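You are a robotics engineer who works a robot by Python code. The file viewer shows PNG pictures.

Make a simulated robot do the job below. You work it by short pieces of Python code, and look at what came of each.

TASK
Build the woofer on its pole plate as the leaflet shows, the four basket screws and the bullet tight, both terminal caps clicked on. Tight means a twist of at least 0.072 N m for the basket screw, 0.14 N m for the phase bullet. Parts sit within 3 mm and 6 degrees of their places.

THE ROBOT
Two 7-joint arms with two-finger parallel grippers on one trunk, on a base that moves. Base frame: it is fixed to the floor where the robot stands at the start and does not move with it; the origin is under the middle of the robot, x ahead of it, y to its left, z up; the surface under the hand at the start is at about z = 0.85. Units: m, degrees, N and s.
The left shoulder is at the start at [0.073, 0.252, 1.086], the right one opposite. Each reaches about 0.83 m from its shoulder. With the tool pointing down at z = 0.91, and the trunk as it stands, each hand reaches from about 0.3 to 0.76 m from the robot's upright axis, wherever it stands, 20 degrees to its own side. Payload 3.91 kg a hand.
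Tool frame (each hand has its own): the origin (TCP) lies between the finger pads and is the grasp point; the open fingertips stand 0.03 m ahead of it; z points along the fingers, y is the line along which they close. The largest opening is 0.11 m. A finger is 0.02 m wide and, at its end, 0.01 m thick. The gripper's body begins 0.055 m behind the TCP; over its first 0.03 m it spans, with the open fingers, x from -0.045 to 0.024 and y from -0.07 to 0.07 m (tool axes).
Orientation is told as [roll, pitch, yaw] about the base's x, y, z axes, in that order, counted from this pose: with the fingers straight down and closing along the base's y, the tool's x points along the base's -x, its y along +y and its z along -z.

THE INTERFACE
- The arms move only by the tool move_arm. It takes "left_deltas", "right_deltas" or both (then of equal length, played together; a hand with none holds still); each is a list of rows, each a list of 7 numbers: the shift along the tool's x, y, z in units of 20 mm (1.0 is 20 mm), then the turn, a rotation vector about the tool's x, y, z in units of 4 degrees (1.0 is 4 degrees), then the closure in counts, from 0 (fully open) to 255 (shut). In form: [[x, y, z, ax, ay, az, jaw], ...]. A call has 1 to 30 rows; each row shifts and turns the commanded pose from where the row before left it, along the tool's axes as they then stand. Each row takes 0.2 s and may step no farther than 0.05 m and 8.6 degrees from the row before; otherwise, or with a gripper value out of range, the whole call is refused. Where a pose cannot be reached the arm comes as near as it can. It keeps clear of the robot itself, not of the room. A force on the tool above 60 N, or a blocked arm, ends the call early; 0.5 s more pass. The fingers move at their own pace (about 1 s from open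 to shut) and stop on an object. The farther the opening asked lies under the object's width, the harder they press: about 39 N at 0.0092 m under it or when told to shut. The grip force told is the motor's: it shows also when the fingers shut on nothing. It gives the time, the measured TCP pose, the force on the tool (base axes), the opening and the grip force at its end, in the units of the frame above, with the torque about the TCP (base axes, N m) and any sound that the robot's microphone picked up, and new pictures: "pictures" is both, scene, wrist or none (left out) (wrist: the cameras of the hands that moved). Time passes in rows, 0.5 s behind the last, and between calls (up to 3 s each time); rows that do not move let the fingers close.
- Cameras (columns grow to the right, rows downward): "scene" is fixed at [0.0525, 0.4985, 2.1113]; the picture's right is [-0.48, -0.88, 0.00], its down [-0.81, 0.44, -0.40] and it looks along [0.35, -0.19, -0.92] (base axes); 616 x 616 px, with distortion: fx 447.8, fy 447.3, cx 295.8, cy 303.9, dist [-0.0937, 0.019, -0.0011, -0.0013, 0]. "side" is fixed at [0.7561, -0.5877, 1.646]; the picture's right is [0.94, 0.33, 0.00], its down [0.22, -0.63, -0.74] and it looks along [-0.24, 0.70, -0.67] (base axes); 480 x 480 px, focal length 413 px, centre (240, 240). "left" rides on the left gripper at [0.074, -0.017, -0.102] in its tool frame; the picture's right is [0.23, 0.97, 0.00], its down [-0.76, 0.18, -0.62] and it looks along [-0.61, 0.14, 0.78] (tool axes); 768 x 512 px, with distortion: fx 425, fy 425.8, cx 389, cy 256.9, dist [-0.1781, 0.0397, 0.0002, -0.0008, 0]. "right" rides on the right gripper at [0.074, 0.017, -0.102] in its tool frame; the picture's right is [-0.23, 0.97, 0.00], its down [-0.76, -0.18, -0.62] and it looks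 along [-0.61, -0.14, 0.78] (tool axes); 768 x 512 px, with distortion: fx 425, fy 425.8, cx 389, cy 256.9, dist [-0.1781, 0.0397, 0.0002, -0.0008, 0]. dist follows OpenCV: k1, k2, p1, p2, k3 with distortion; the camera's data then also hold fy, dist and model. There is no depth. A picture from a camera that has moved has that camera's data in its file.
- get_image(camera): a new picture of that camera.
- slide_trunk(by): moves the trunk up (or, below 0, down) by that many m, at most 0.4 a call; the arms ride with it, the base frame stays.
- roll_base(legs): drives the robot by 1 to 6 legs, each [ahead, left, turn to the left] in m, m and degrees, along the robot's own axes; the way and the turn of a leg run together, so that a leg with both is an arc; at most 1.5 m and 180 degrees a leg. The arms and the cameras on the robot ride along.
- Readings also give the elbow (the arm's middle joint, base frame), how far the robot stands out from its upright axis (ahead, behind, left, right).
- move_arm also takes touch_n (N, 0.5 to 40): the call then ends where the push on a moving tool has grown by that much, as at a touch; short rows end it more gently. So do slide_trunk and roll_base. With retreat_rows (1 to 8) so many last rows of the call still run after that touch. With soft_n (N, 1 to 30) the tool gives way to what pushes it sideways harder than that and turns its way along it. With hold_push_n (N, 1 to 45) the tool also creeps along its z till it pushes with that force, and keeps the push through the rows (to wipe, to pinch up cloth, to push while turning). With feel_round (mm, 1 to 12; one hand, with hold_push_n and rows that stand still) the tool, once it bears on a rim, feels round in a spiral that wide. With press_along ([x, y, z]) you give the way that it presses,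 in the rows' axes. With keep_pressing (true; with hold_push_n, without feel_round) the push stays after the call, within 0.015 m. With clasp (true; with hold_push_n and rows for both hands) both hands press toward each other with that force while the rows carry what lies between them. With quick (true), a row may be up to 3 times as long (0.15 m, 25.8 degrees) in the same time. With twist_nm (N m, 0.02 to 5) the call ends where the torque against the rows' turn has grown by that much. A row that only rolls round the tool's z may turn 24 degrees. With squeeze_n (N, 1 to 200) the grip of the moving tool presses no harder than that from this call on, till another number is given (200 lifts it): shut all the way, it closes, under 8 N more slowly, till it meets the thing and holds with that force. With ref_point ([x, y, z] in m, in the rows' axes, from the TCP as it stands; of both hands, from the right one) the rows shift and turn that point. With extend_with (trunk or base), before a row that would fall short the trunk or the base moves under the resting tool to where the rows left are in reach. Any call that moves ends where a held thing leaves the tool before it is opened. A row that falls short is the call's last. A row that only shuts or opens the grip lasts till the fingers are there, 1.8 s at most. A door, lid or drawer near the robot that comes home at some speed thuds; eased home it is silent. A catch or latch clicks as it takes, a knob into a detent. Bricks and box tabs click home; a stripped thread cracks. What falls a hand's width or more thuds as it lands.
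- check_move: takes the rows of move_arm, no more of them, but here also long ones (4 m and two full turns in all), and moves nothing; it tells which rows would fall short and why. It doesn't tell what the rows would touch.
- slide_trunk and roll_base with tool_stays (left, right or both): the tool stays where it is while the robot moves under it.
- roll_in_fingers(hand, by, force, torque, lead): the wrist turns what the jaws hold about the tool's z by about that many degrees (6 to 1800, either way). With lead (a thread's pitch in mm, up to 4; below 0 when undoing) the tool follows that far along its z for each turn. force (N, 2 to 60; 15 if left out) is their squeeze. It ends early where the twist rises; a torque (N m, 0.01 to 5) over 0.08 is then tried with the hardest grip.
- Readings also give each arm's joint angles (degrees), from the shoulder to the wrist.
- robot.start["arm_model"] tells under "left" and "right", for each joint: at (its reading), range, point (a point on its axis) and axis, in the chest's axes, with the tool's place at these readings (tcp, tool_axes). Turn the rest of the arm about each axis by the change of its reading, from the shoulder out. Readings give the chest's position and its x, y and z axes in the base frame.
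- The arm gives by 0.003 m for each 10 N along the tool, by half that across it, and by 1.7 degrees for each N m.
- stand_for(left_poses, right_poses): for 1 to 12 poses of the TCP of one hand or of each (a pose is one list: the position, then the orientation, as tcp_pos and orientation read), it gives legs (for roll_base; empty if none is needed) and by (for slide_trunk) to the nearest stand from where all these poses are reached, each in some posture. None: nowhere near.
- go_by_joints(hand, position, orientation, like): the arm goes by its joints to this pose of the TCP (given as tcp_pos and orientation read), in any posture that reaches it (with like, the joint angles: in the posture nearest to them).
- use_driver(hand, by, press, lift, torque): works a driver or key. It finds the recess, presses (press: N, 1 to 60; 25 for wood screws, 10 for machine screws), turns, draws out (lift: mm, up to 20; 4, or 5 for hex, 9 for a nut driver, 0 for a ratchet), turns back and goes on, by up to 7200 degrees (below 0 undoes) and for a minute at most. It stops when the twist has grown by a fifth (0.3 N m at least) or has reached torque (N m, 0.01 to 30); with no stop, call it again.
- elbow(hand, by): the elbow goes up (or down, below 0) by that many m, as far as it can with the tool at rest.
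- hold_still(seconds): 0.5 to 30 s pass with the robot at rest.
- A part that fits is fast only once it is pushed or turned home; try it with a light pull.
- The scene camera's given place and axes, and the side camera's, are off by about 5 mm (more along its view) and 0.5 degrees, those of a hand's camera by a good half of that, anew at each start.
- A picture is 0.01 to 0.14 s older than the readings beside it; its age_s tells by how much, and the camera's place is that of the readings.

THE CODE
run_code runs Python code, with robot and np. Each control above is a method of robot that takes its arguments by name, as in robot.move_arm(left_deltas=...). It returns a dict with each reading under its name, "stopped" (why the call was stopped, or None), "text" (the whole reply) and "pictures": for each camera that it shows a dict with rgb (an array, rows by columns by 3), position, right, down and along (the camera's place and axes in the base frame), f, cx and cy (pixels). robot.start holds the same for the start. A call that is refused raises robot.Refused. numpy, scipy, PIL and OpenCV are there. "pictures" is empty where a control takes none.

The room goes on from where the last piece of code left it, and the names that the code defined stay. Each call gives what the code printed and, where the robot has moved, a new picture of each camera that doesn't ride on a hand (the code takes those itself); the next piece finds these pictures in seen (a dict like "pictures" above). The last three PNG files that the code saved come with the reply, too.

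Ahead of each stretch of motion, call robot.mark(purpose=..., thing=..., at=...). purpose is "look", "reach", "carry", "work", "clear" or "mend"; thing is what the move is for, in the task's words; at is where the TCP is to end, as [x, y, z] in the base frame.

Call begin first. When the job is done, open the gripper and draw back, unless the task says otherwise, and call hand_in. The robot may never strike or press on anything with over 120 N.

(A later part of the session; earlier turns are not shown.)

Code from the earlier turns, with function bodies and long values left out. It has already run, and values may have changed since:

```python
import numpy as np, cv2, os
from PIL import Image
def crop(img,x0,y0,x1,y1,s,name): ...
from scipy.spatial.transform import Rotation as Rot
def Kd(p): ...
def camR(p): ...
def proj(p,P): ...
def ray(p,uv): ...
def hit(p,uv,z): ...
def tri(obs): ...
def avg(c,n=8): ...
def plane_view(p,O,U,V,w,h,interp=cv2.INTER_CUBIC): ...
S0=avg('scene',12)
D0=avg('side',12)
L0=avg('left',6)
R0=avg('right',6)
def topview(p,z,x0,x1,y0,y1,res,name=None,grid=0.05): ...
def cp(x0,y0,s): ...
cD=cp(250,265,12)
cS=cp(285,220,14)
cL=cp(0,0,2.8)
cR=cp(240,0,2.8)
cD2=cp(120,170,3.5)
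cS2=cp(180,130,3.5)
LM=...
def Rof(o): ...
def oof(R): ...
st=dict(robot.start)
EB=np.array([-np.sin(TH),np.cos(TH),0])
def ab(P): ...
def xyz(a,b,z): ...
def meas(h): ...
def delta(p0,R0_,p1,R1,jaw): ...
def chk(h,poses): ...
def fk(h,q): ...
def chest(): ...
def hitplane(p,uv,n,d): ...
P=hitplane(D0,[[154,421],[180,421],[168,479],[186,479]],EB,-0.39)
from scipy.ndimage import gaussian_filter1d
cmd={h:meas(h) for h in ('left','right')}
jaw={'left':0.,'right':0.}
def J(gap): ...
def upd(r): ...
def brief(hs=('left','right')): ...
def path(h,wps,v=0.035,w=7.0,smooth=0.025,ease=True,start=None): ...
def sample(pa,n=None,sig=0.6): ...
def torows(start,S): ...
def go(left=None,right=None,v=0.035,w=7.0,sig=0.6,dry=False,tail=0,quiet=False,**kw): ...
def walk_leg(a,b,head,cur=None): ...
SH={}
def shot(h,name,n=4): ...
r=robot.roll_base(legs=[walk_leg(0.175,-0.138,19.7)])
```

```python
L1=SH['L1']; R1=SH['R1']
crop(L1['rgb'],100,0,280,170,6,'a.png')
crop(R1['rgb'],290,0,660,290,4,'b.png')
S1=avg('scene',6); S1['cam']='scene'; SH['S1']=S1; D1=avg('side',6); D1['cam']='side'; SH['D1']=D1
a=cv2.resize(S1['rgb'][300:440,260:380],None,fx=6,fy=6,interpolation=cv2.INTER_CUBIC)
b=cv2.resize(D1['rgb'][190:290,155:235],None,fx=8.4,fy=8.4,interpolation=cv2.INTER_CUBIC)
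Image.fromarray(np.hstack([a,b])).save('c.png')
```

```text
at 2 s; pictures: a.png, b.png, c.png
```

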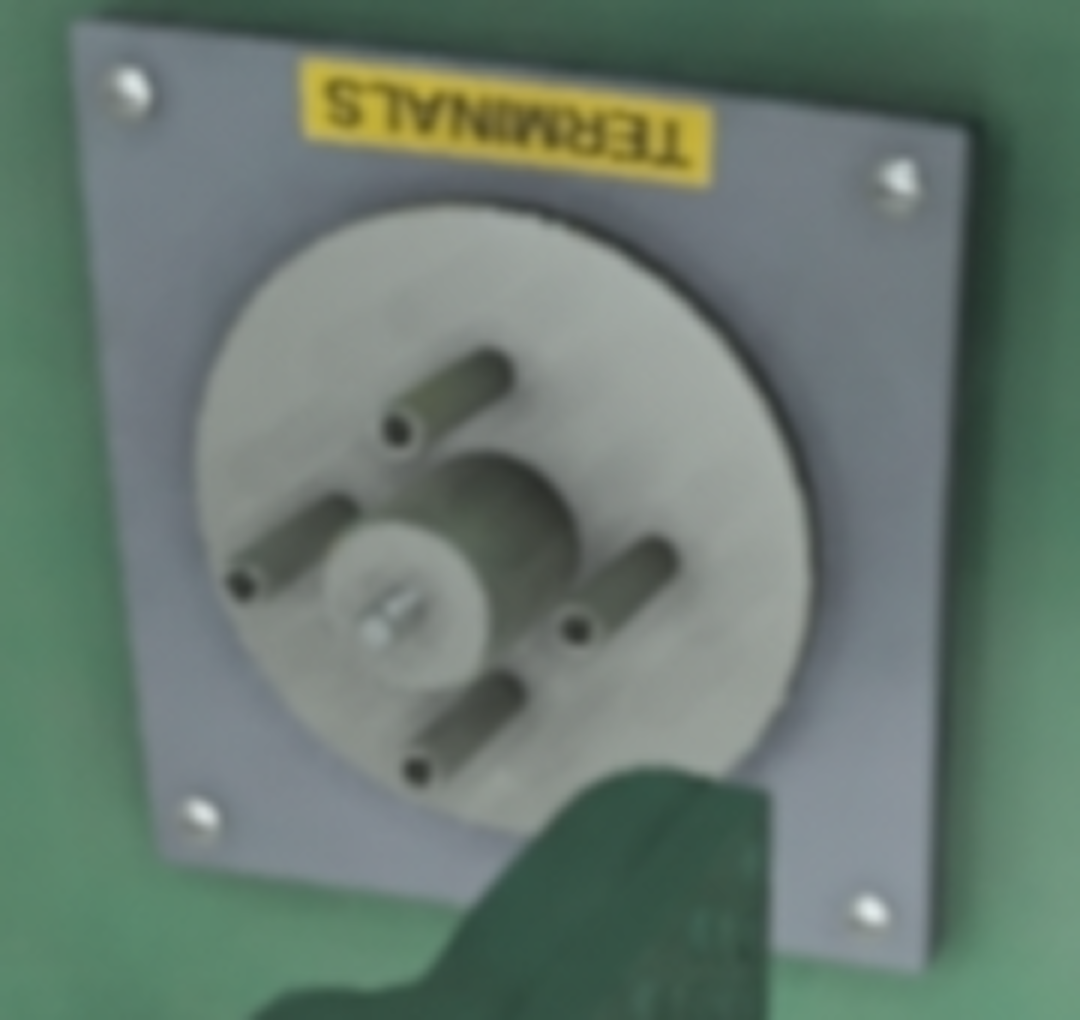

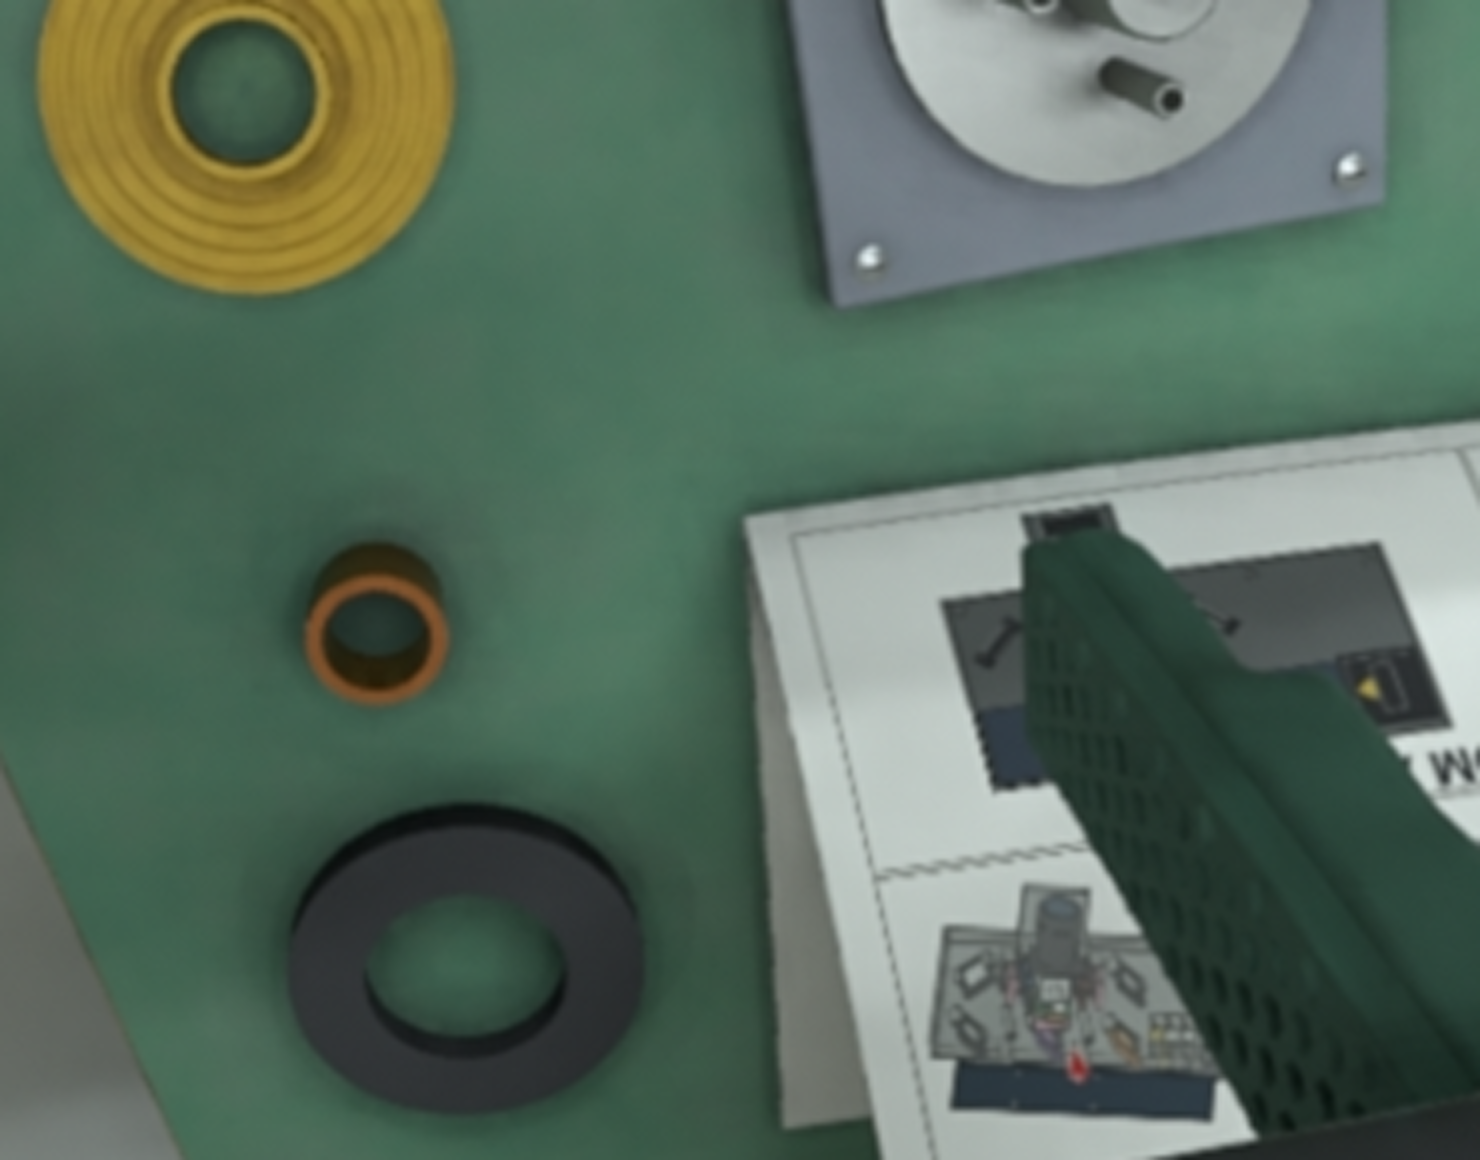

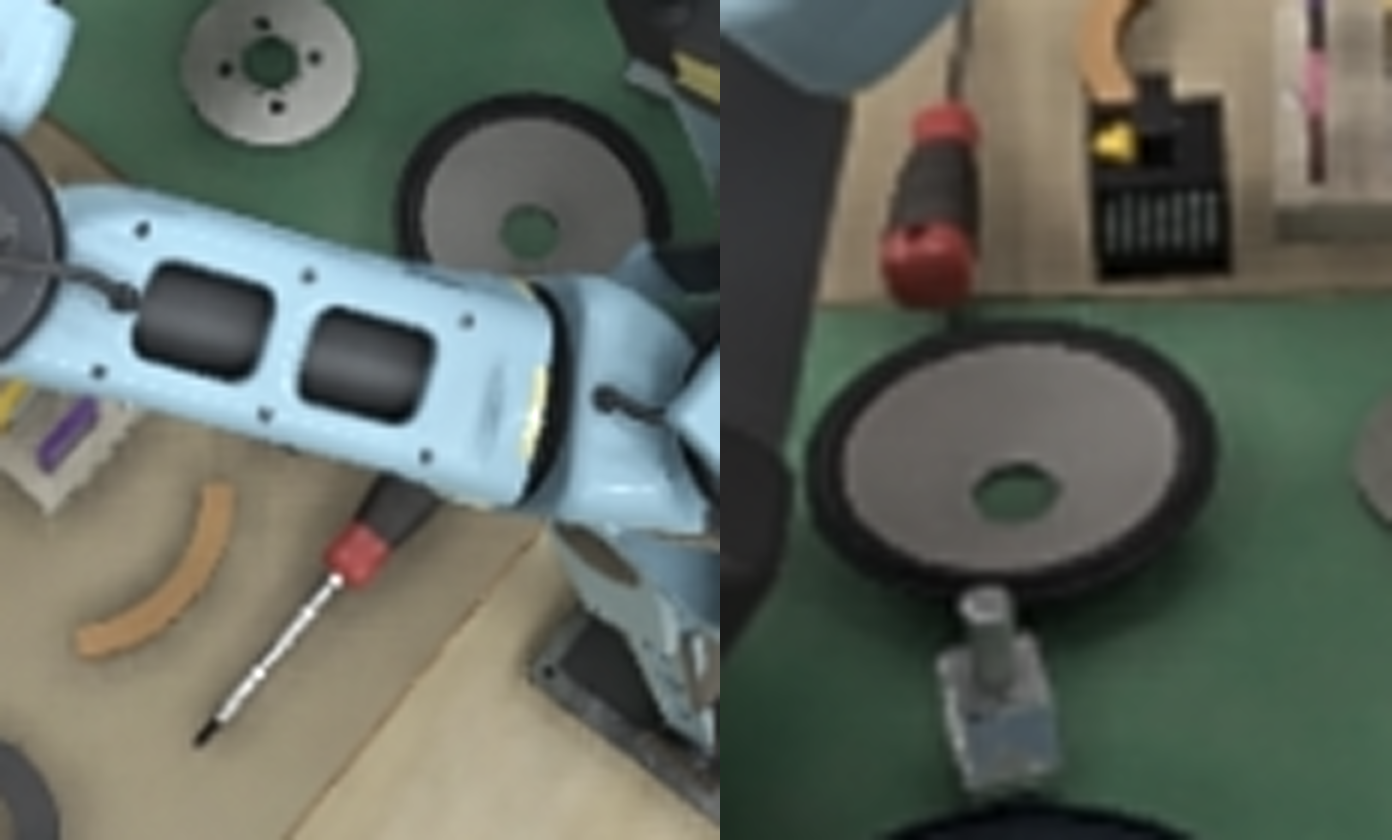

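```python
from scipy.optimize import least_squares
from scipy.ndimage import map_coordinates
def orth(M): u,s,vt=np.linalg.svd(M); return u@vt
NOM={'left':(np.array([0.0737,-0.0175,-0.102]),orth(np.array([[.228,.9737,0],[-.7608,.1782,-.624],[-.6076,.1423,.7814]]))),
     'right':(np.array([0.0737,0.0175,-0.102]),orth(np.array([[-.228,.9737,0],[-.7608,-.1782,-.624],[-.6076,-.1423,.7814]])))}
PAR={}; PRI={}; OBS=[]; FROZEN=set()
def addp(n,v,s):
    if n not in PAR: PAR[n]=np.atleast_1d(np.array(v,float)).copy(); PRI[n]=(PAR[n].copy(),np.broadcast_to(np.array(s,float),PAR[n].shape).copy())
for h in('left','right'): addp('cam_'+h,np.zeros(6),[.003]*3+[.006]*3)
for h in('scene','side'): addp('cam_'+h,np.zeros(6),[.007]*3+[.009]*3)
def rv(v): return cv2.Rodrigues(np.array(v,float))[0]
def tcp0(p):
    if 'tcp0' not in p:
        t,R=p['tcp']; c,Rc=NOM[p['cam']]; R2=camR(p).T@Rc; Rm=orth(R+R2); t2=p['position']-Rm@c; p['tcp0']=((t+t2)/2,Rm)
    return p['tcp0']
def tcpS(s,par=PAR):
    t,R=tcp0(SH[s]); d=par.get('shot_'+s,np.zeros(6)); return t+d[:3],rv(d[3:])@R
def camT(h,par=PAR):
    c,Rc=NOM[h]; d=par['cam_'+h]; return c+d[:3],Rc@rv(d[3:]).T
def cam(s,par=PAR,tool=False):
    p=SH[s]; h=p['cam']; q={k:p[k] for k in('f','cx','cy','fy','dist','rgb') if k in p}
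    if h in NOM:
        c,Rc=camT(h,par)
        if not tool: t,R=tcpS(s,par); c=t+R@c; Rc=Rc@R.T
    else:
        d=par['cam_'+h]; c=p['position']+d[:3]; Rc=camR(p)@rv(d[3:]).T
    q.update(position=c,right=Rc[0],down=Rc[1],along=Rc[2]); return q
def nrm(s,uv):
    K,d=Kd(SH[s]); n=cv2.undistortPointsIter(np.array(uv,float).reshape(-1,1,2),K,d,None,None,(3,50,1e-9)).reshape(-1,2); return np.c_[n,np.ones(len(n))]
def regshot(s):
    if SH[s]['cam'] in NOM: addp('shot_'+s,np.zeros(6),[.0006]*3+[.001]*3)
def opt(s,fn,uv,sig=0.6,tool=False,tag=''):
    regshot(s); OBS.append(dict(k='pt',s=s,fn=fn,n=nrm(s,uv)[0],sig=sig,tool=tool,tag=tag))
def ocirc(s,fn,uv,sig=0.5,tool=False,tag=''):
    regshot(s); OBS.append(dict(k='c',s=s,fn=fn,n=nrm(s,uv),sig=sig*np.sqrt(max(1,len(uv)/6)),tool=tool,tag=tag))
def ores(o,par,cache):
    key=(o['s'],o['tool'])
    if key not in cache:
        q=cam(o['s'],par,o['tool']); cache[key]=(q['position'],np.array([q['right'],q['down'],q['along']]),q['f'])
    c,Rc,f=cache[key]
    if o['k']=='pt':
        Q=Rc@(np.array(o['fn'](par))-c); return (Q[:2]/Q[2]-o['n'][:2])*f
    x,y,z,r=o['fn'](par); v=o['n']@Rc; t=(z-c[2])/v[:,2]; P=c+v*t[:,None]
    return (np.hypot(P[:,0]-x,P[:,1]-y)-r)*f/t
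class Rec(dict):
    def __getitem__(s,k): s.used.add(k); return dict.__getitem__(s,k)
    def get(s,k,d=None):
        if k in s: s.used.add(k)
        return dict.get(s,k,d)
def deps(o):
    if 'deps' not in o: r=Rec(PAR); r.used=set(); ores(o,r,{}); o['deps']=r.used
    return o['deps']
SIG={}
def solve(free=None,it=6,show=True,thr=1.0):
    names=[n for n in (free or PAR) if n in PAR]; obs=[o for o in OBS if deps(o)&set(names)]
    off={}; k=0
    for n in names: off[n]=k; k+=len(PAR[n])
    for _ in range(it):
        H=np.zeros((k,k)); g=np.zeros(k); cache={}
        r0=[ores(o,PAR,cache)/o['sig'] for o in obs]; Js=[{} for o in obs]
        for n in names:
            idx=[i for i,o in enumerate(obs) if n in o['deps']]
            cols={i:[] for i in idx}
            for j in range(len(PAR[n])):
                PAR[n][j]+=1e-6; c2={} if n.startswith(('cam_','shot_')) else cache
                for i in idx: cols[i].append((ores(obs[i],PAR,c2)/obs[i]['sig']-r0[i])/1e-6)
                PAR[n][j]-=1e-6
            for i in idx: Js[i][n]=np.array(cols[i]).T
            m,s=PRI[n]; sl=slice(off[n],off[n]+len(m)); H[sl,sl]+=np.diag(1/s**2); g[sl]+=(PAR[n]-m)/s**2
        for o,r_,Jd in zip(obs,r0,Js):
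            px=np.abs(r_*o['sig']); lim=1.0 if o['k']=='c' else 2.5*o['sig']; w=1/np.maximum(1,px/lim)
            ii=np.concatenate([np.arange(off[n],off[n]+len(PAR[n])) for n in Jd]); Jm=np.hstack(list(Jd.values()))
            H[np.ix_(ii,ii)]+=Jm.T@(Jm*w[:,None]); g[ii]+=Jm.T@(w*r_)
        dx=-np.linalg.solve(H,g)
        for n in names: PAR[n]+=dx[off[n]:off[n]+len(PAR[n])]
        if np.abs(dx).max()<2e-5: break
    Cv=np.sqrt(np.diag(np.linalg.inv(H)))
    for n in names: SIG[n]=Cv[off[n]:off[n]+len(PAR[n])]
    if show:
        cache={}
        for o in obs:
            r_=ores(o,PAR,cache); e=np.sqrt(np.mean(r_**2))
            if e>thr: print('  resid',o['s'],o['tag'],np.round(e,2),np.round(r_,1) if o['k']=='pt' else len(r_))
def showp(*ns):
    for n in ns: print(n,np.round(PAR[n]*1000,1),'+-',np.round(SIG.get(n,np.zeros(1))*1000,1))
def pt(name,init=None,s=0.02):
    if init is not None: addp(name,init,s)
    return lambda par: par[name]
def cedges(s,circ,sr=3.,n=72,tool=False,ang=None,chan=None,pol=0,minq=4.,mask=None):
    q=cam(s,tool=tool); x,y,z,r=circ; th=np.linspace(0,2*np.pi,n,endpoint=False) if ang is None else np.radians(np.linspace(ang[0],ang[1],n))
    ring=lambda rr,tt: proj(q,np.c_[x+rr*np.cos(tt),y+rr*np.sin(tt),np.full(len(tt),z)])
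    u=ring(r,th); tg=ring(r,th+0.01)-ring(r,th-0.01); tg/=np.linalg.norm(tg,axis=1)[:,None]; nn=np.c_[tg[:,1],-tg[:,0]]
    nn*=np.sign(np.sum(nn*(ring(r*1.01,th)-u),1))[:,None]
    im=SH[s].get('rgbf',SH[s]['rgb']).astype(np.float32); Hh,Ww=im.shape[:2]; ss=np.arange(-sr-1.5,sr+1.51,0.25); out=[]
    for a,b,t_ in zip(u,nn,tg):
        if not(sr+1<a[0]<Ww-sr-2 and sr+1<a[1]<Hh-sr-2): continue
        if mask is not None and mask[int(a[1]),int(a[0])]: continue
        pr=0
        for k in(-.7,0,.7):
            pp=a+k*t_+ss[:,None]*b; pr=pr+np.stack([map_coordinates(im[...,c],[pp[:,1],pp[:,0]],order=1,mode='nearest') for c in range(3)],1)/3
        gd=gaussian_filter1d(pr,2.4,axis=0,order=1,mode='nearest')*4
        gq=np.linalg.norm(gd,axis=1) if chan is None else (gd@np.array(chan,float))*(pol or 1)
        gq=gq[6:-6]; s2=ss[6:-6]; i=int(np.argmax(gq))
        if i==0 or i==len(gq)-1 or gq[i]<minq: continue
        d=(gq[i-1]-gq[i+1])/(2*(gq[i-1]-2*gq[i]+gq[i+1])+1e-9); out.append(a+b*(s2[i]+d*.25))
    return np.array(out).reshape(-1,2)
def gmask(s):
    """mask of the gripper in a hand camera's picture"""
    p=SH[s]; m=np.zeros(p['rgb'].shape[:2],np.uint8)
    if p['cam'] not in NOM: return m
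    q=cam(s,tool=True); g=p['gap']/2
    for sy in(-1,1):
        for (z0,z1,th) in((0.031,-0.012,0.0115),(-0.002,-0.05,0.022)):
            P=[[x,sy*(g+k),z] for x in(-.0105,.0105) for k in(-.0003,th) for z in(z0,z1)]
            cv2.fillConvexPoly(m,cv2.convexHull(proj(q,P).astype(np.int32)),1)
    body=[[0,300],[40,252],[100,262],[400,324],[700,360],[768,420],[768,512],[0,512]] if p['cam']=='left' else [[768,300],[720,255],[660,268],[400,318],[100,352],[0,512],[768,512]]
    cv2.fillPoly(m,[np.array(body,np.int32)],1); return cv2.dilate(m,np.ones((5,5),np.uint8))
def addcirc(s,fn,tag,sig=0.4,tool=False,**kw):
    OBS[:]=[o for o in OBS if not(o['s']==s and o['tag']==tag)]
    e=cedges(s,fn(PAR),tool=tool,mask=gmask(s),**kw)
    if len(e)>=5: ocirc(s,fn,e,sig,tool,tag); OBS[-1]['uv']=e
    return len(e)
def viz(s,box,sc,name=None,gain=1.,extra=(),tags=None):
    x0,y0,x1,y1=box; im=cv2.resize(SH[s]['rgb'][y0:y1,x0:x1],None,fx=sc,fy=sc,interpolation=cv2.INTER_CUBIC); im=np.clip(im*float(gain),0,255).astype(np.uint8)
    f=lambda u:(int(round((u[0]-x0+.5)*sc)),int(round((u[1]-y0+.5)*sc)))
    def dc(q,c,col):
        x,y,z,r=c; th=np.linspace(0,2*np.pi,60,endpoint=False)
        for u in proj(q,np.c_[x+r*np.cos(th),y+r*np.sin(th),np.full(60,z)]): cv2.circle(im,f(u),1,col,-1)
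    for o in OBS:
        if o['s']!=s or (tags is not None and o['tag'] not in tags): continue
        q=cam(s,tool=o['tool'])
        if o['k']=='pt': cv2.circle(im,f(proj(q,o['fn'](PAR))[0]),2,(255,0,0),-1)
        else:
            dc(q,o['fn'](PAR),(255,0,0))
            for u in o.get('uv',[]): cv2.circle(im,f(u),1,(0,255,255),-1)
    for e in extra:
        tl=len(e)==2; e=e[0] if tl else e; q=cam(s,tool=tl)
        if len(e)==4: dc(q,e,(255,0,255))
        else: cv2.circle(im,f(proj(q,e)[0]),2,(255,0,255),-1)
    if name: Image.fromarray(im).save(name)
    return im
# fingers and bolts
addp('fing',[0.0098,0.0298,0.0],[.0003,.0003,.0003]); addp('bolt',[0.024,-0.064,0.022,0.05],[.004,.01,.01,.01])
def fcor(sx,sy,gap=0.11): return lambda par:[sx*par['fing'][0],sy*(gap/2+par['fing'][2]),par['fing'][1]]
for s,L in(('L0',[(1,-1,228.1,131.75),(-1,-1,227.6,182.75),(1,1,545.75,197.75),(-1,1,524.75,239.25)]),('R0',[(1,-1,242.75,200.6),(-1,-1,262.75,241.4),(1,1,544.6,136.6),(-1,1,546.25,184.25)])):
    for sx,sy,u,v in L: opt(s,fcor(sx,sy),[u,v],0.7,True,'fing')
def bolt(sy,k): return lambda par:[par['bolt'][0],sy*par['bolt'][2+k],par['bolt'][1]]
for s,L in(('L0',[(-1,1,99,324),(-1,0,247,351),(1,0,582,395),(1,1,680,401)]),('R0',[(-1,1,131,392),(-1,0,225,383),(1,0,527,339),(1,1,657,313)])):
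    for sy,k,u,v in L: opt(s,bolt(sy,k),[u,v],1.5,True,'bolt')
# plate
addp('pole',[0.649,0.070],0.01); addp('pyaw',np.radians(20),0.1)
addp('riv',[0.052,0.8625],0.01); addp('post',[0.023,0.897],0.01); addp('sq',[0.06,0.861],0.01); addp('stud',0.905,0.01); addp('lab',[-0.058,-0.047,0.03],0.01)
def ppt(u,v,z,par):
    c,s=np.cos(par['pyaw'][0]),np.sin(par['pyaw'][0]); return np.array([par['pole'][0]+c*u-s*v,par['pole'][1]+s*u+c*v,z])
riv=lambda i,j:(lambda par:ppt(i*par['riv'][0],j*par['riv'][0],par['riv'][1],par))
sq=lambda i,j:(lambda par:ppt(i*par['sq'][0],j*par['sq'][0],par['sq'][1],par))
post=lambda i,j:(lambda par:ppt(i*par['post'][0],j*par['post'][0],par['post'][1],par))
lab=lambda i,j:(lambda par:ppt(par['lab'][i],j*par['lab'][2],par['sq'][1],par))
stud=lambda par:ppt(0,0,par['stud'][0],par)
c1=cp(100,0,6); c2=cp(290,0,4)
for s,fn,uv,sg in[('D0',riv(-1,1),cD(168,192),.7),('D0',riv(1,1),cD(666,181),.7),('D0',riv(-1,-1),cD(203,594),.7),('D0',riv(1,-1),cD(743,581),.7),('S0',riv(1,1),cS(190,440),.7),('S0',riv(1,-1),cS(482,141),.7),
 ('L0',riv(-1,-1),cL(567,658),1),('L0',riv(-1,1),cL(837,623),1),('L0',riv(1,1),cL(906,838),1),('R0',riv(-1,1),cR(1231,294),1),('R0',riv(1,1),cR(1283,527),1),
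 ('L1',riv(-1,-1),c1(130,93),1),('L1',riv(-1,1),c1(897,184),1),('L1',riv(1,-1),c1(200,820),1),('L1',riv(1,1),c1(868,914),1),('R1',riv(1,-1),c2(871,260),1),('R1',riv(1,1),c2(1349,167),1),
 ('L1',sq(-1,-1),c1(68,20),.8),('L1',sq(-1,1),c1(975,128),.8),('L1',sq(1,1),c1(931,976),.8),('L1',sq(1,-1),c1(158,858),.8),('R1',sq(1,-1),c2(835,309),.7),('R1',sq(1,1),c2(1385,203),.7),
 ('L1',post(-1,0),c1(397,430),.4),('L1',post(0,-1),c1(241,583),.4),('L1',post(0,1),c1(576,630),.4),('L1',post(1,0),c1(418,771),.4),('R1',post(1,0),c2(1171,99),.4),
 ('R0',post(-1,0),cR(1163,486),.6),('R0',post(0,1),cR(1238,507),.6),('R0',post(1,0),cR(1190,586),.6),
 ('L1',lab(0,-1),c1(298,57),.6),('L1',lab(1,-1),c1(304,139),.6),('L1',lab(0,1),c1(713,106),.6),('L1',lab(1,1),c1(710,188),.6),
 ('L0',lab(0,-1),cL(622,634),.8),('L0',lab(1,-1),cL(629,659),.8),('L0',lab(0,1),cL(768,616),.8),('L0',lab(1,1),cL(774,641),.8),
 ('R0',lab(0,-1),cR(1012,393),.8),('R0',lab(1,-1),cR(1023,416),.8),('R0',lab(0,1),cR(1162,317),.8),('R0',lab(1,1),cR(1169,340),.8),
 ('L1',stud,c1(374,630),.8),('R0',stud,cR(1186,548),1)]: opt(s,fn,uv,sg,tag='plate')
name_of={id(D0):'D0',id(S0):'S0',id(L0):'L0',id(R0):'R0'}
for k in['s1','s2','s3','s4','tblack','tred']:
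    X,_=tri(LM[k]); f=pt(k,X)
    for p,uv in LM[k]: opt(name_of[id(p)],f,uv,0.7,tag=k)
f=pt('lfBR',[0.782,0.033,0.853]); opt('S0',f,cS2(465,299)); opt('D0',f,cD2(762,547)); opt('R1',f,c2(744,517))
f=pt('lfTR',[0.923,0.076,1.114]); opt('S0',f,cS2(349,20)); opt('D0',f,cD2(1116,266))
f=pt('lfBL',[0.66,0.433,0.855]); opt('S0',f,cS2(138,582)); opt('D0',f,cD2(700,150)); opt('L1',f,[503,265.5],1)
solve(); showp('cam_left','cam_right','cam_scene','cam_side','fing','bolt','pole','pyaw','riv','post','sq','stud','lab','s1','s4','lfBR','lfBL','shot_L0','shot_L1','shot_R0','shot_R1')
```

```text
resid L1 plate 1.19 [-1.7  0.1]
  resid R0 plate 1.05 [-0.1 -1.5]
  resid R0 plate 1.13 [1.4 0.8]
cam_left [-3.4  1.   4.  -2.8 -0.7  3.2] +- [0.5 0.3 0.7 1.7 2.6 1.6]
cam_right [ 1.5 -1.8 -1.9 -3.  -1.8  1.6] +- [0.5 0.3 0.7 1.7 2.8 1.7]
cam_scene [ 0.2 -1.6  1.  -3.2 -0.2 -4.3] +- [6.1 6.1 5.9 4.5 4.5 4.9]
cam_side [ 1.9  1.3 -2.3 -3.8  0.  -4.7] +- [4.9 3.5 4.3 4.4 5.9 3.8]
fing [ 9.6 29.8  0.2] +- [0.1 0.3 0.3]
bolt [ 23.6 -63.3  24.8  45.3] +- [0.6 0.7 0.3 0.6]
pole [652.9  67.6] +- [0.9 0.5]
pyaw [359.7] +- [2.2]
riv [ 52.9 861.1] +- [0.2 1.5]
post [ 23.  896.9] +- [0.1 1.3]
sq [ 61.5 861.2] +- [0.2 1.4]
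stud [905.2] +- [1.5]
lab [-59.7 -49.2  28.2] +- [0.3 0.3 0.2]
s1 [ 597.6 -125.2  868.7] +- [1.1 0.7 1.8]
s4 [ 625.  -198.2  869.2] +- [1.2 0.9 1.9]
lfBR [783.5  24.  854.1] +- [1.5 1.  2.8]
lfBL [664.9 425.8 854.1] +- [1.8 2.3 3. ]
shot_L0 [-0.1 -0.  -0.1  0.1  0.1 -0.1] +- [0.5 0.5 0.6 1.  1.  0.9]
shot_L1 [ 0.6 -0.1  0.1 -0.1 -0.4  0.2] +- [0.5 0.5 0.5 1.  0.9 1. ]
shot_R0 [-0.3 -0.2 -0.2 -0.4  0.3  0.1] +- [0.5 0.5 0.5 0.9 1.  0.9]
shot_R1 [-0.2  0.3  0.3  0.3 -0.   0. ] +- [0.5 0.5 0.6 0.9 1.  1. ]
at 2 s; pictures: none, as the robot has not moved
```

```python
def cf(xy,zr,i=0,j=1): return lambda par:(par[xy][0],par[xy][1],par[zr][i],par[zr][j])
addp('tz',0.85,0.003)
def init_c(s,uv,z): return hit(cam(s),uv,z)[0][:2]
addp('sleeve',init_c('R1',c2(377,639),0.868),0.01); addp('sleeve_d',[0.868,0.0165,0.0122],0.005)
addp('mag1',init_c('R1',c2(466,966),0.859),0.01); addp('mag_d',[0.860,0.048,0.027],0.005)
addp('spider',init_c('R1',c2(244,93),0.858),0.01); addp('spider_d',[0.852,0.0425,0.858,0.0175,0.0145],0.005)
addp('tp',init_c('L0',cL(1235,462),0.856),0.01); addp('tp_d',[0.856,0.045,0.015],0.005)
addp('bp_d',[0.866,0.046],0.005); addp('pt_d',[0.897,0.0115],0.005)
FE={'sleeve_o':(cf('sleeve','sleeve_d'),['R1','L1']),'sleeve_i':(cf('sleeve','sleeve_d',0,2),['R1','L1']),
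    'mag1_o':(cf('mag1','mag_d'),['R1']),'mag1_i':(cf('mag1','mag_d',0,2),['R1']),
    'spider_o':(cf('spider','spider_d'),['R0','R1','L1','D0','S0']),
    'tp_o':(cf('tp','tp_d'),['L0','L1','S1','D0']),'bp':(cf('pole','bp_d'),['L0','L1','R0','R1']),'ptop':(cf('pole','pt_d'),['L1','R1','R0'])}
KW={'sleeve_o':dict(chan=[-1,0.3,0.2]),'sleeve_i':dict(chan=[1,-0.3,-0.2]),'bp':dict(chan=[-.6,-.6,0]),'ptop':dict(chan=[-.6,-.6,-.6]),'tp_o':dict(chan=[-1,0,-.5]),'spider_o':dict(chan=[-1,0,.3])}
for sr in(4,2):
    for t,(fn,ss) in FE.items():
        for s in ss: addcirc(s,fn,t,sr=sr if t not in('sleeve_o','sleeve_i','ptop') else min(sr,2.5),n=40,**KW.get(t,{}))
    solve(it=3,show=sr==2)
showp('cam_left','cam_right','pole','sleeve','sleeve_d','mag1','mag_d','spider','spider_d','tp','tp_d','bp_d','pt_d')
viz('R1',(290,0,660,290),4,'a.png',1.3); viz('L1',(0,0,520,200),3,'b.png');
```

```text
resid L1 plate 1.28 [-1.7  0.5]
  resid R0 plate 1.18 [-0.6 -1.6]
  resid R1 mag1_o 1.04 36
cam_left [-3.7  0.9  3.8 -3.2  1.8  2.8] +- [0.4 0.3 0.7 1.4 2.  1.4]
cam_right [ 1.1 -1.7 -2.1 -3.2  1.5  2.3] +- [0.5 0.3 0.7 1.5 2.1 1.4]
pole [652.4  67.5] +- [0.7 0.4]
sleeve [815.6 -57.8] +- [1.1 0.6]
sleeve_d [868.9  16.3  12.2] +- [1.3 0.1 0.1]
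mag1 [912.1 -24.7] +- [3.5 0.9]
mag_d [859.9  50.2  23.9] +- [4.6 0.7 0.4]
spider [702.7 -95.4] +- [0.8 0.5]
spider_d [851.2  42.3 858.   17.5  14.5] +- [1.2 0.1 5.  5.  5. ]
tp [495.3 218.2] +- [0.7 0.6]
tp_d [855.1  43.9  15. ] +- [1.3 0.2 5. ]
bp_d [866.4  44.7] +- [1.1 0.1]
pt_d [896.7  11.3] +- [1.  0.1]
at 2 s; pictures: a.png, b.png
```

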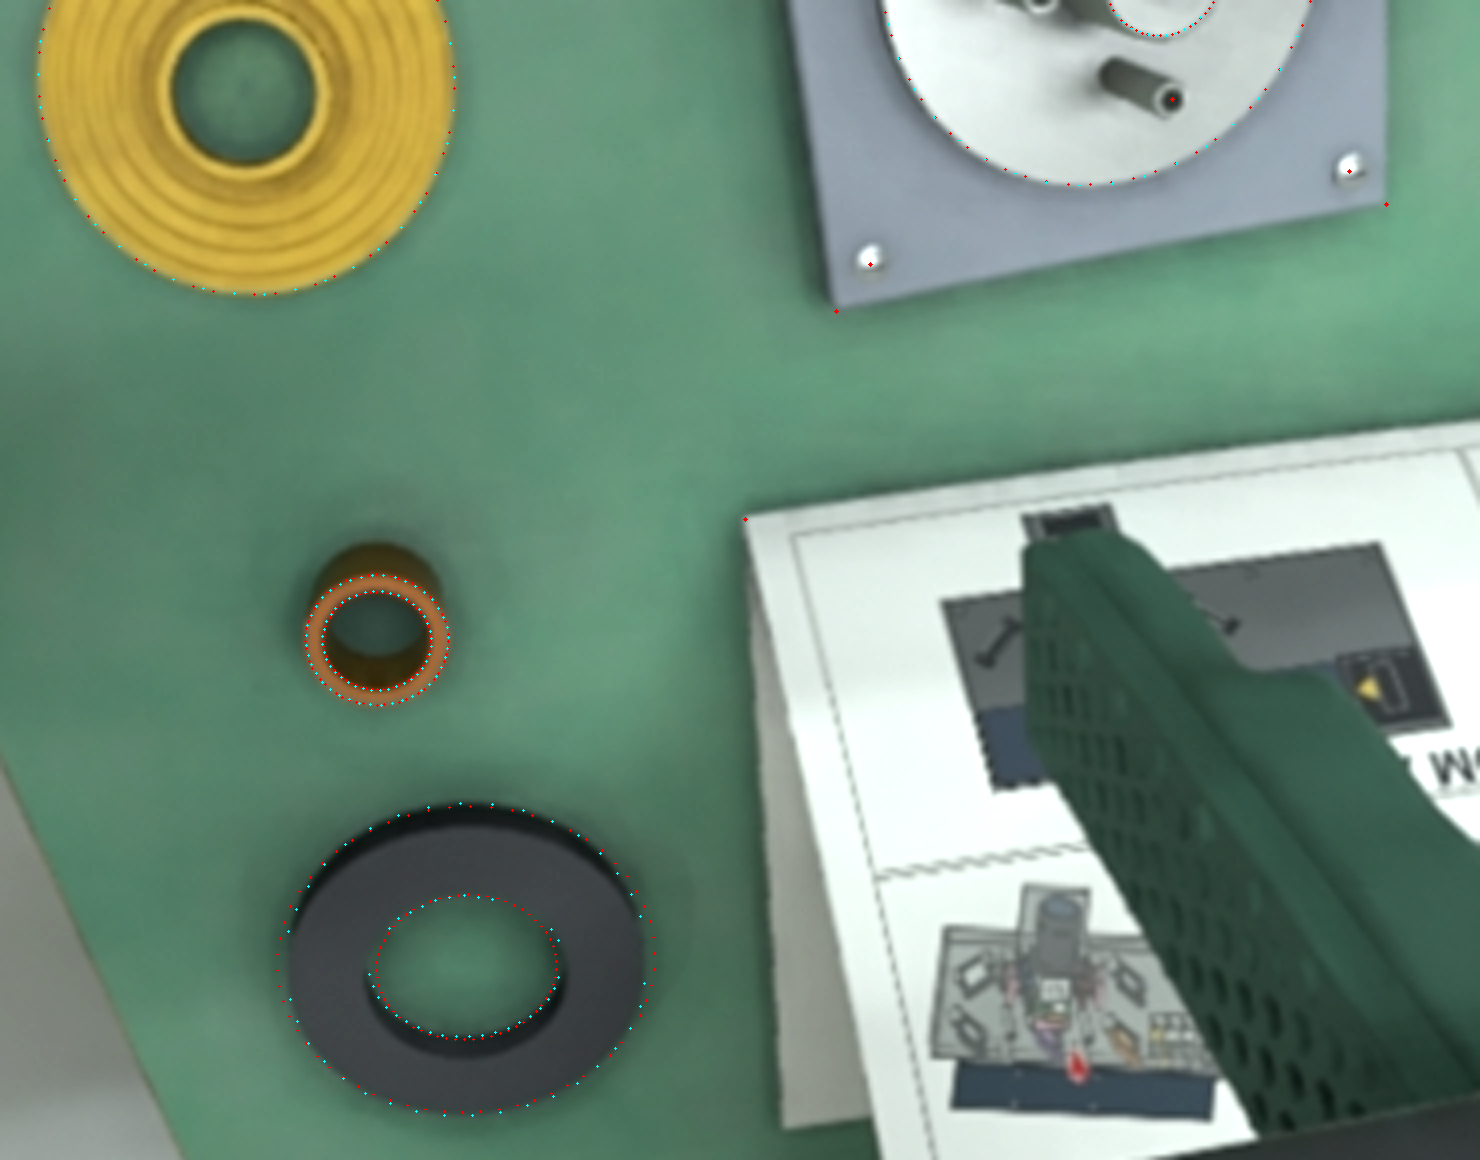

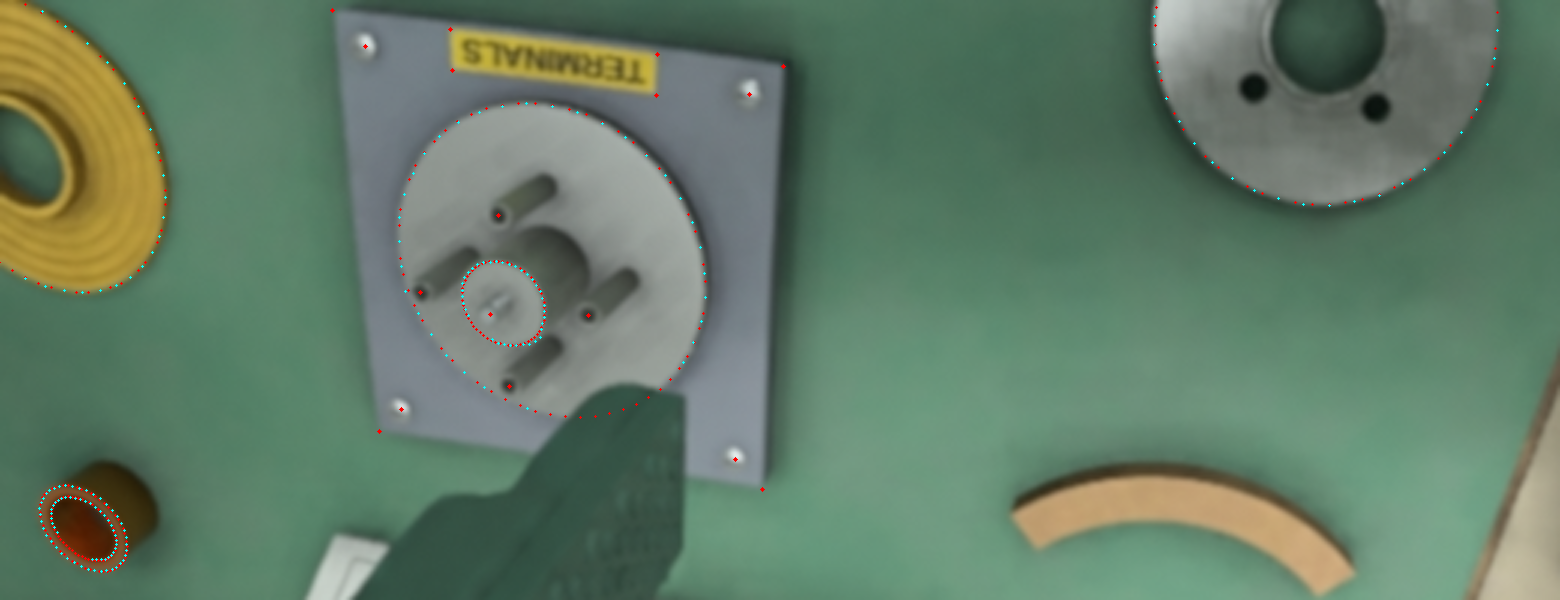

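```python
OBS[:]=[o for o in OBS if not o['tag'].startswith('mag1')]
def toward(s,xy):
    c=cam(s)['position']; return np.degrees(np.arctan2(c[1]-xy[1],c[0]-xy[0]))
def magfit(name,ss,z0=None):
    for sr in(5,2):
        for s in ss:
            a=toward(s,PAR[name])
            addcirc(s,cf(name,'mag_d'),name+'_o',sr=sr,n=30,ang=(a+95,a+265))
            addcirc(s,cf(name,'mag_d',0,2),name+'_i',sr=sr,n=20,ang=(a-70,a+70))
            addcirc(s,lambda par:(par[name][0],par[name][1],par['tz'][0],par['mag_d'][1]),name+'_b',sr=sr,n=20,ang=(a-70,a+70))
        solve(free=[name,'mag_d'],it=3,show=sr==2)
PAR['mag_d'][:]=[0.86,0.048,0.027]; PAR['mag1'][:]=init_c('R1',c2(466,966),0.86); PRI['tz']=(np.array([0.85]),np.array([0.001]))
magfit('mag1',['R1','D1'])
addp('mag2',init_c('S1',[252.2,439.3],0.86),0.01); magfit('mag2',['S1','S0'])
solve(it=2); showp('mag1','mag2','mag_d','tz'); print(ab([*PAR['mag1'],0]),ab([*PAR['mag2'],0]),ab([*PAR['sleeve'],0]),ab([*PAR['pole'],0]),ab(PAR['lfBR']),ab(PAR['lfTR']))
PY=np.degrees(PAR['pyaw'][0]); print(PY)
sl=PAR['sleeve']; m2=PAR['mag2']; m1=PAR['mag1']; pole=PAR['pole']
go(right=[([*sl,0.93],[0,0,PY-45],J(0.055))],left=[([0.40,0.42,1.06],[0,0,30]),([*m2,0.96],[0,0,40])],dry=True)
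print(chk('right',[([*sl,0.93],[0,0,PY-45]),([*sl,0.886],[0,0,PY-45]),([*pole,0.95],[0,0,PY-45]),([*pole,0.9],[0,0,PY-45])]))
for y in(-5,-15,-30): print(y,chk('right',[([*sl,0.95],[0,0,PY+y]),([*m1,0.93],[0,0,PY+y]),([*m1,0.882],[0,0,PY+y])]))
```

```text
resid L1 plate 1.27 [-1.7  0.5]
  resid R0 plate 1.18 [-0.6 -1.6]
mag1 [915.5 -24.1] +- [1.1 0.7]
mag2 [232.2 531. ] +- [1.6 1.7]
mag_d [860.6  48.   26.9] +- [1.  0.2 0.2]
tz [849.8] +- [0.8]
[ 0.8538 -0.3313] [0.3976 0.4216] [ 0.7485 -0.3293] [ 0.6371 -0.1564] [ 0.7451 -0.2415] [ 0.8936 -0.2498]
20.606516044649542
17 rows: every row is in reach
every row is in reach
-5 every row is in reach
-15 every row is in reach
-30 every row is in reach
at 2 s; pictures: scene, side
```

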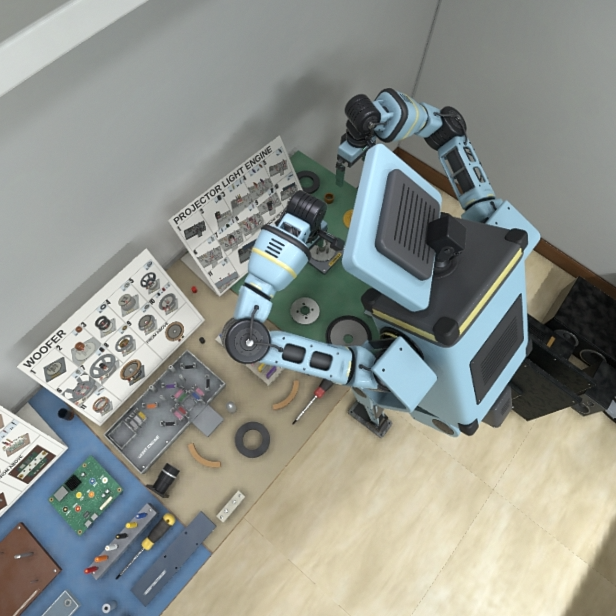

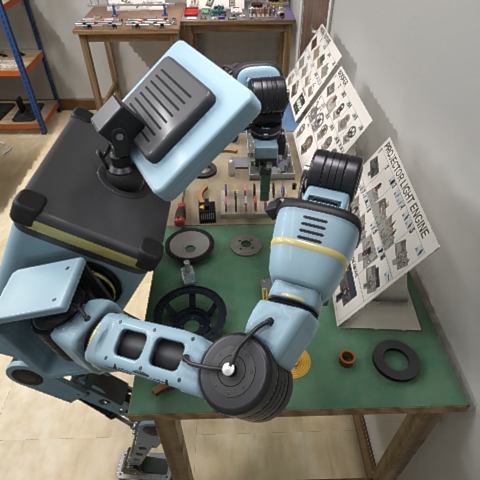

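```python
for h,s in(('left','L1'),('right','R1')): cmd[h]=tcpS(s)
robot.mark(purpose='reach',thing='copper sleeve (right), second magnet ring (left)',at=[float(sl[0]),float(sl[1]),0.886])
r=go(right=[([*sl,0.96],[0,0,PY-40],J(0.056)),([*sl,0.925],[0,0,PY-45],J(0.056))],left=[([0.36,0.42,1.06],[0,0,25]),([*m2,0.99],[0,0,30])])
print(st['chest position'],st['robot x, y, heading'])
shot('right','R2'); shot('left','L2')
Image.fromarray(SH['L2']['rgb']).save('a.png'); viz('R2',(0,0,768,512),1.5,'b.png',extra=[cf('sleeve','sleeve_d')(PAR),cf('mag1','mag_d')(PAR)]);
```

```text
TEXT: ['left hand out of reach, approached as far as the arm can: row 10 (row 10: joint 1, 6 at its end (1 is at the shoulder); short by 0.006 m and 0.0 degrees)', "left joints allow a turn about the tool's z of: [220.0, -120.0]", "right joints allow a turn about the tool's z of: [280.0, -70.0]"]
left ab [0.4844 0.263 ] [0.3674, 0.4109, 1.0599] [-0.1, 0.0, 24.6] F [0.8, 0.4, 0.5] T [-0.01, -0.02, 0.02] gap 0.1099 grip 0.1 err [ 135.2 -120.1   69.9] q [139.2, 88.8, -73.8, 129.8, 114.4, -115.7, 52.2]
right ab [ 0.7242 -0.3222] [0.7904, -0.0592, 1.0026] [-0.2, 0.2, -9.0] F [0.2, -0.7, 0.2] T [0.02, 0.03, -0.02] gap 0.0609 grip 0.0 err [-25.3  -1.5  77.6] q [134.7, 33.6, -92.5, 88.6, -78.4, 95.7, -96.5]
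[0.2601, -0.0562, 1.0983] [0.2047, -0.077, 19.4]
at 5 s; pictures: scene, side, a.png, b.png
```

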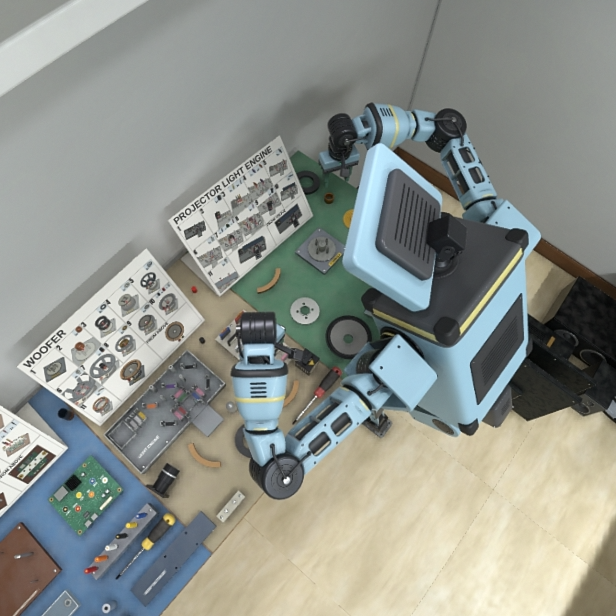

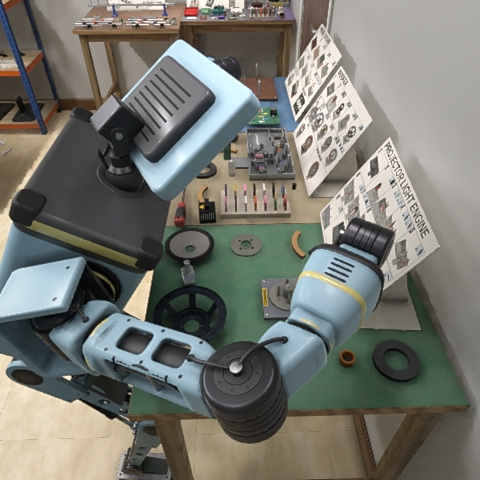

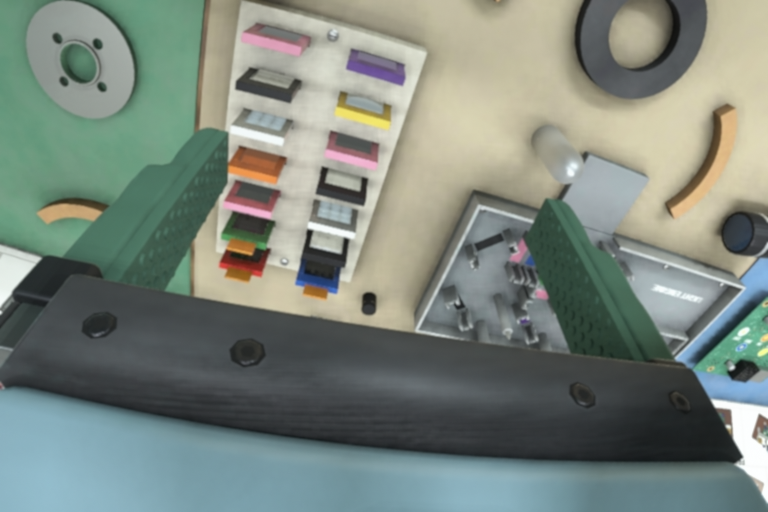

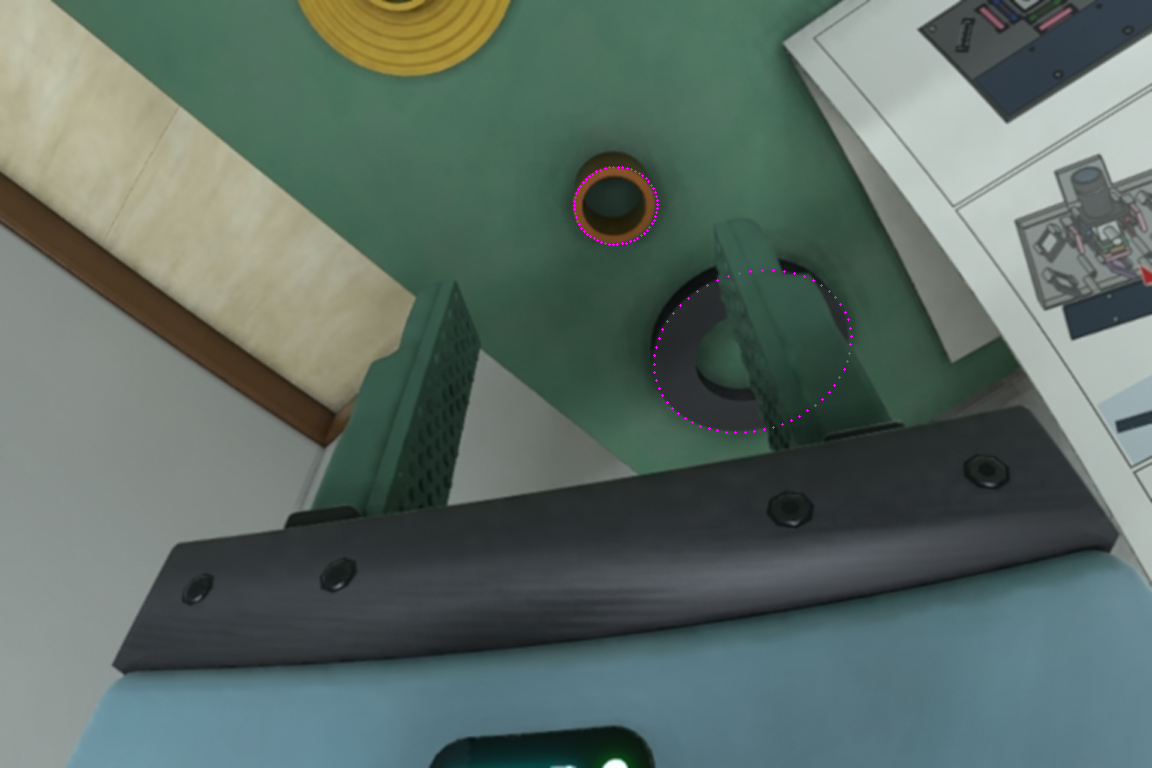

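```python
def go(left=None,right=None,v=0.035,w=7.0,sig=0.6,dry=False,tail=0,quiet=False,**kw):
    W={h:x for h,x in(('left',left),('right',right)) if x is not None}
    pa={h:path(h,x,v,w) for h,x in W.items()}
    n=max(int(np.ceil(p[3][-1]+4.4*sig)) for p in pa.values())
    S={h:sample(p,n,sig) for h,p in pa.items()}
    for h in S: S[h]+= [S[h][-1]]*tail
    n+=tail
    if dry:
        idx=np.unique(np.linspace(0,n-1,min(n,30)).astype(int)); t=robot.check_move(**{h+'_deltas':torows(cmd[h],[S[h][i] for i in idx]) for h in S})['text']
        print(n,'rows:',t); return t.startswith('every')
    nch=int(np.ceil(n/30)); b=np.linspace(0,n,nch+1).astype(int)
    for i0,i1 in zip(b[:-1],b[1:]):
        r=robot.move_arm(**{h+'_deltas':torows(cmd[h],S[h][i0:i1]) for h in S},**kw); upd(r)
        for h in S: cmd[h]=S[h][i1-1][:2]; jaw[h]=S[h][i1-1][2]
        r['short']='out of reach' in r['text']
        if r['stopped'] or r['short']:
            print('STOPPED:',r['stopped'],'short' if r['short'] else '')
            for h in S: cmd[h]=meas(h)
            break
    extras(r)
    if not quiet: brief(tuple(S))
    return r
def extras(r):
    extra=[l for l in r['text'].split('\n') if not any(l.startswith(x) for x in('t:','left_','right_','trunk travel','robot x','stands out','chest ','left joints allow','right joints allow'))]
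    if extra: print('TEXT:',extra)
def ok(r): return not(r['stopped'] or r.get('short'))
def grip(h,j,**kw):
    r=robot.move_arm(**{h+'_deltas':[[0,0,0,0,0,0,float(j)]]},**kw); upd(r); jaw[h]=float(j); extras(r)
    if r['stopped']: print('STOPPED',r['stopped'])
    brief((h,)); return r
def sleevefit(s):
    for sr in(3,2):
        for t in('sleeve_o','sleeve_i'): addcirc(s,FE[t][0],t,sr=sr,n=40,**KW[t])
        solve(free=['shot_'+s,'sleeve'],it=2,show=False)
regshot('R2'); sleevefit('R2'); magfit('mag1',['R2']); addcirc('R2',FE['spider_o'][0],'spider_o',sr=3,n=60,**KW['spider_o']); opt('R2',pt('lfBR'),[781/1.5,44/1.5],1)
regshot('L2'); magfit('mag2',['L2']); addcirc('L2',FE['tp_o'][0],'tp_o',sr=3,n=40,**KW['tp_o'])
solve(it=3); showp('cam_right','sleeve','sleeve_d','pole','mag1','mag2','shot_R2','shot_L2')
cmd['right']=tcpS('R2'); cmd['left']=tcpS('L2'); jaw['right']=J(0.06)
sl=PAR['sleeve'].copy()
r=go(right=[([*sl,0.945],[0,0,PY-45],J(0.052)),([*sl,0.886],[0,0,PY-45],J(0.052),0.02)])
shot('right','R3'); viz('R3',(200,40,600,320),2.5,'a.png',extra=[cf('sleeve','sleeve_d')(PAR)]);
```

```text
resid L1 plate 1.28 [-1.8  0.5]
  resid R0 plate 1.19 [-0.6 -1.6]
cam_right [ 1.3 -1.6 -2.6 -3.1  1.4  3.3] +- [0.4 0.3 0.6 1.4 1.6 1.3]
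sleeve [815.7 -58. ] +- [0.7 0.5]
sleeve_d [868.8  16.2  12.4] +- [0.9 0.1 0.1]
pole [652.5  67.5] +- [0.5 0.4]
mag1 [915.4 -24.5] +- [0.8 0.5]
mag2 [232.8 531.6] +- [0.8 0.8]
shot_R2 [ 0.   0.3  0.3  0.2 -0.4 -0.1] +- [0.4 0.4 0.4 1.  0.9 0.9]
shot_L2 [-0.3 -0.5  0.2 -0.1  0.4 -0.3] +- [0.5 0.5 0.4 0.9 0.9 0.9]
right ab [ 0.7473 -0.3288] [0.8144, -0.0576, 0.8859] [0.1, 0.0, -24.5] F [0.7, -0.5, -0.2] T [-0.01, 0.01, 0.01] gap 0.0519 grip 0.0 err [-1.3  0.4 -0.1] q [124.0, 33.0, -96.9, 85.6, -86.8, 85.2, -83.9]
at 7 s; pictures: scene, side, a.png
```

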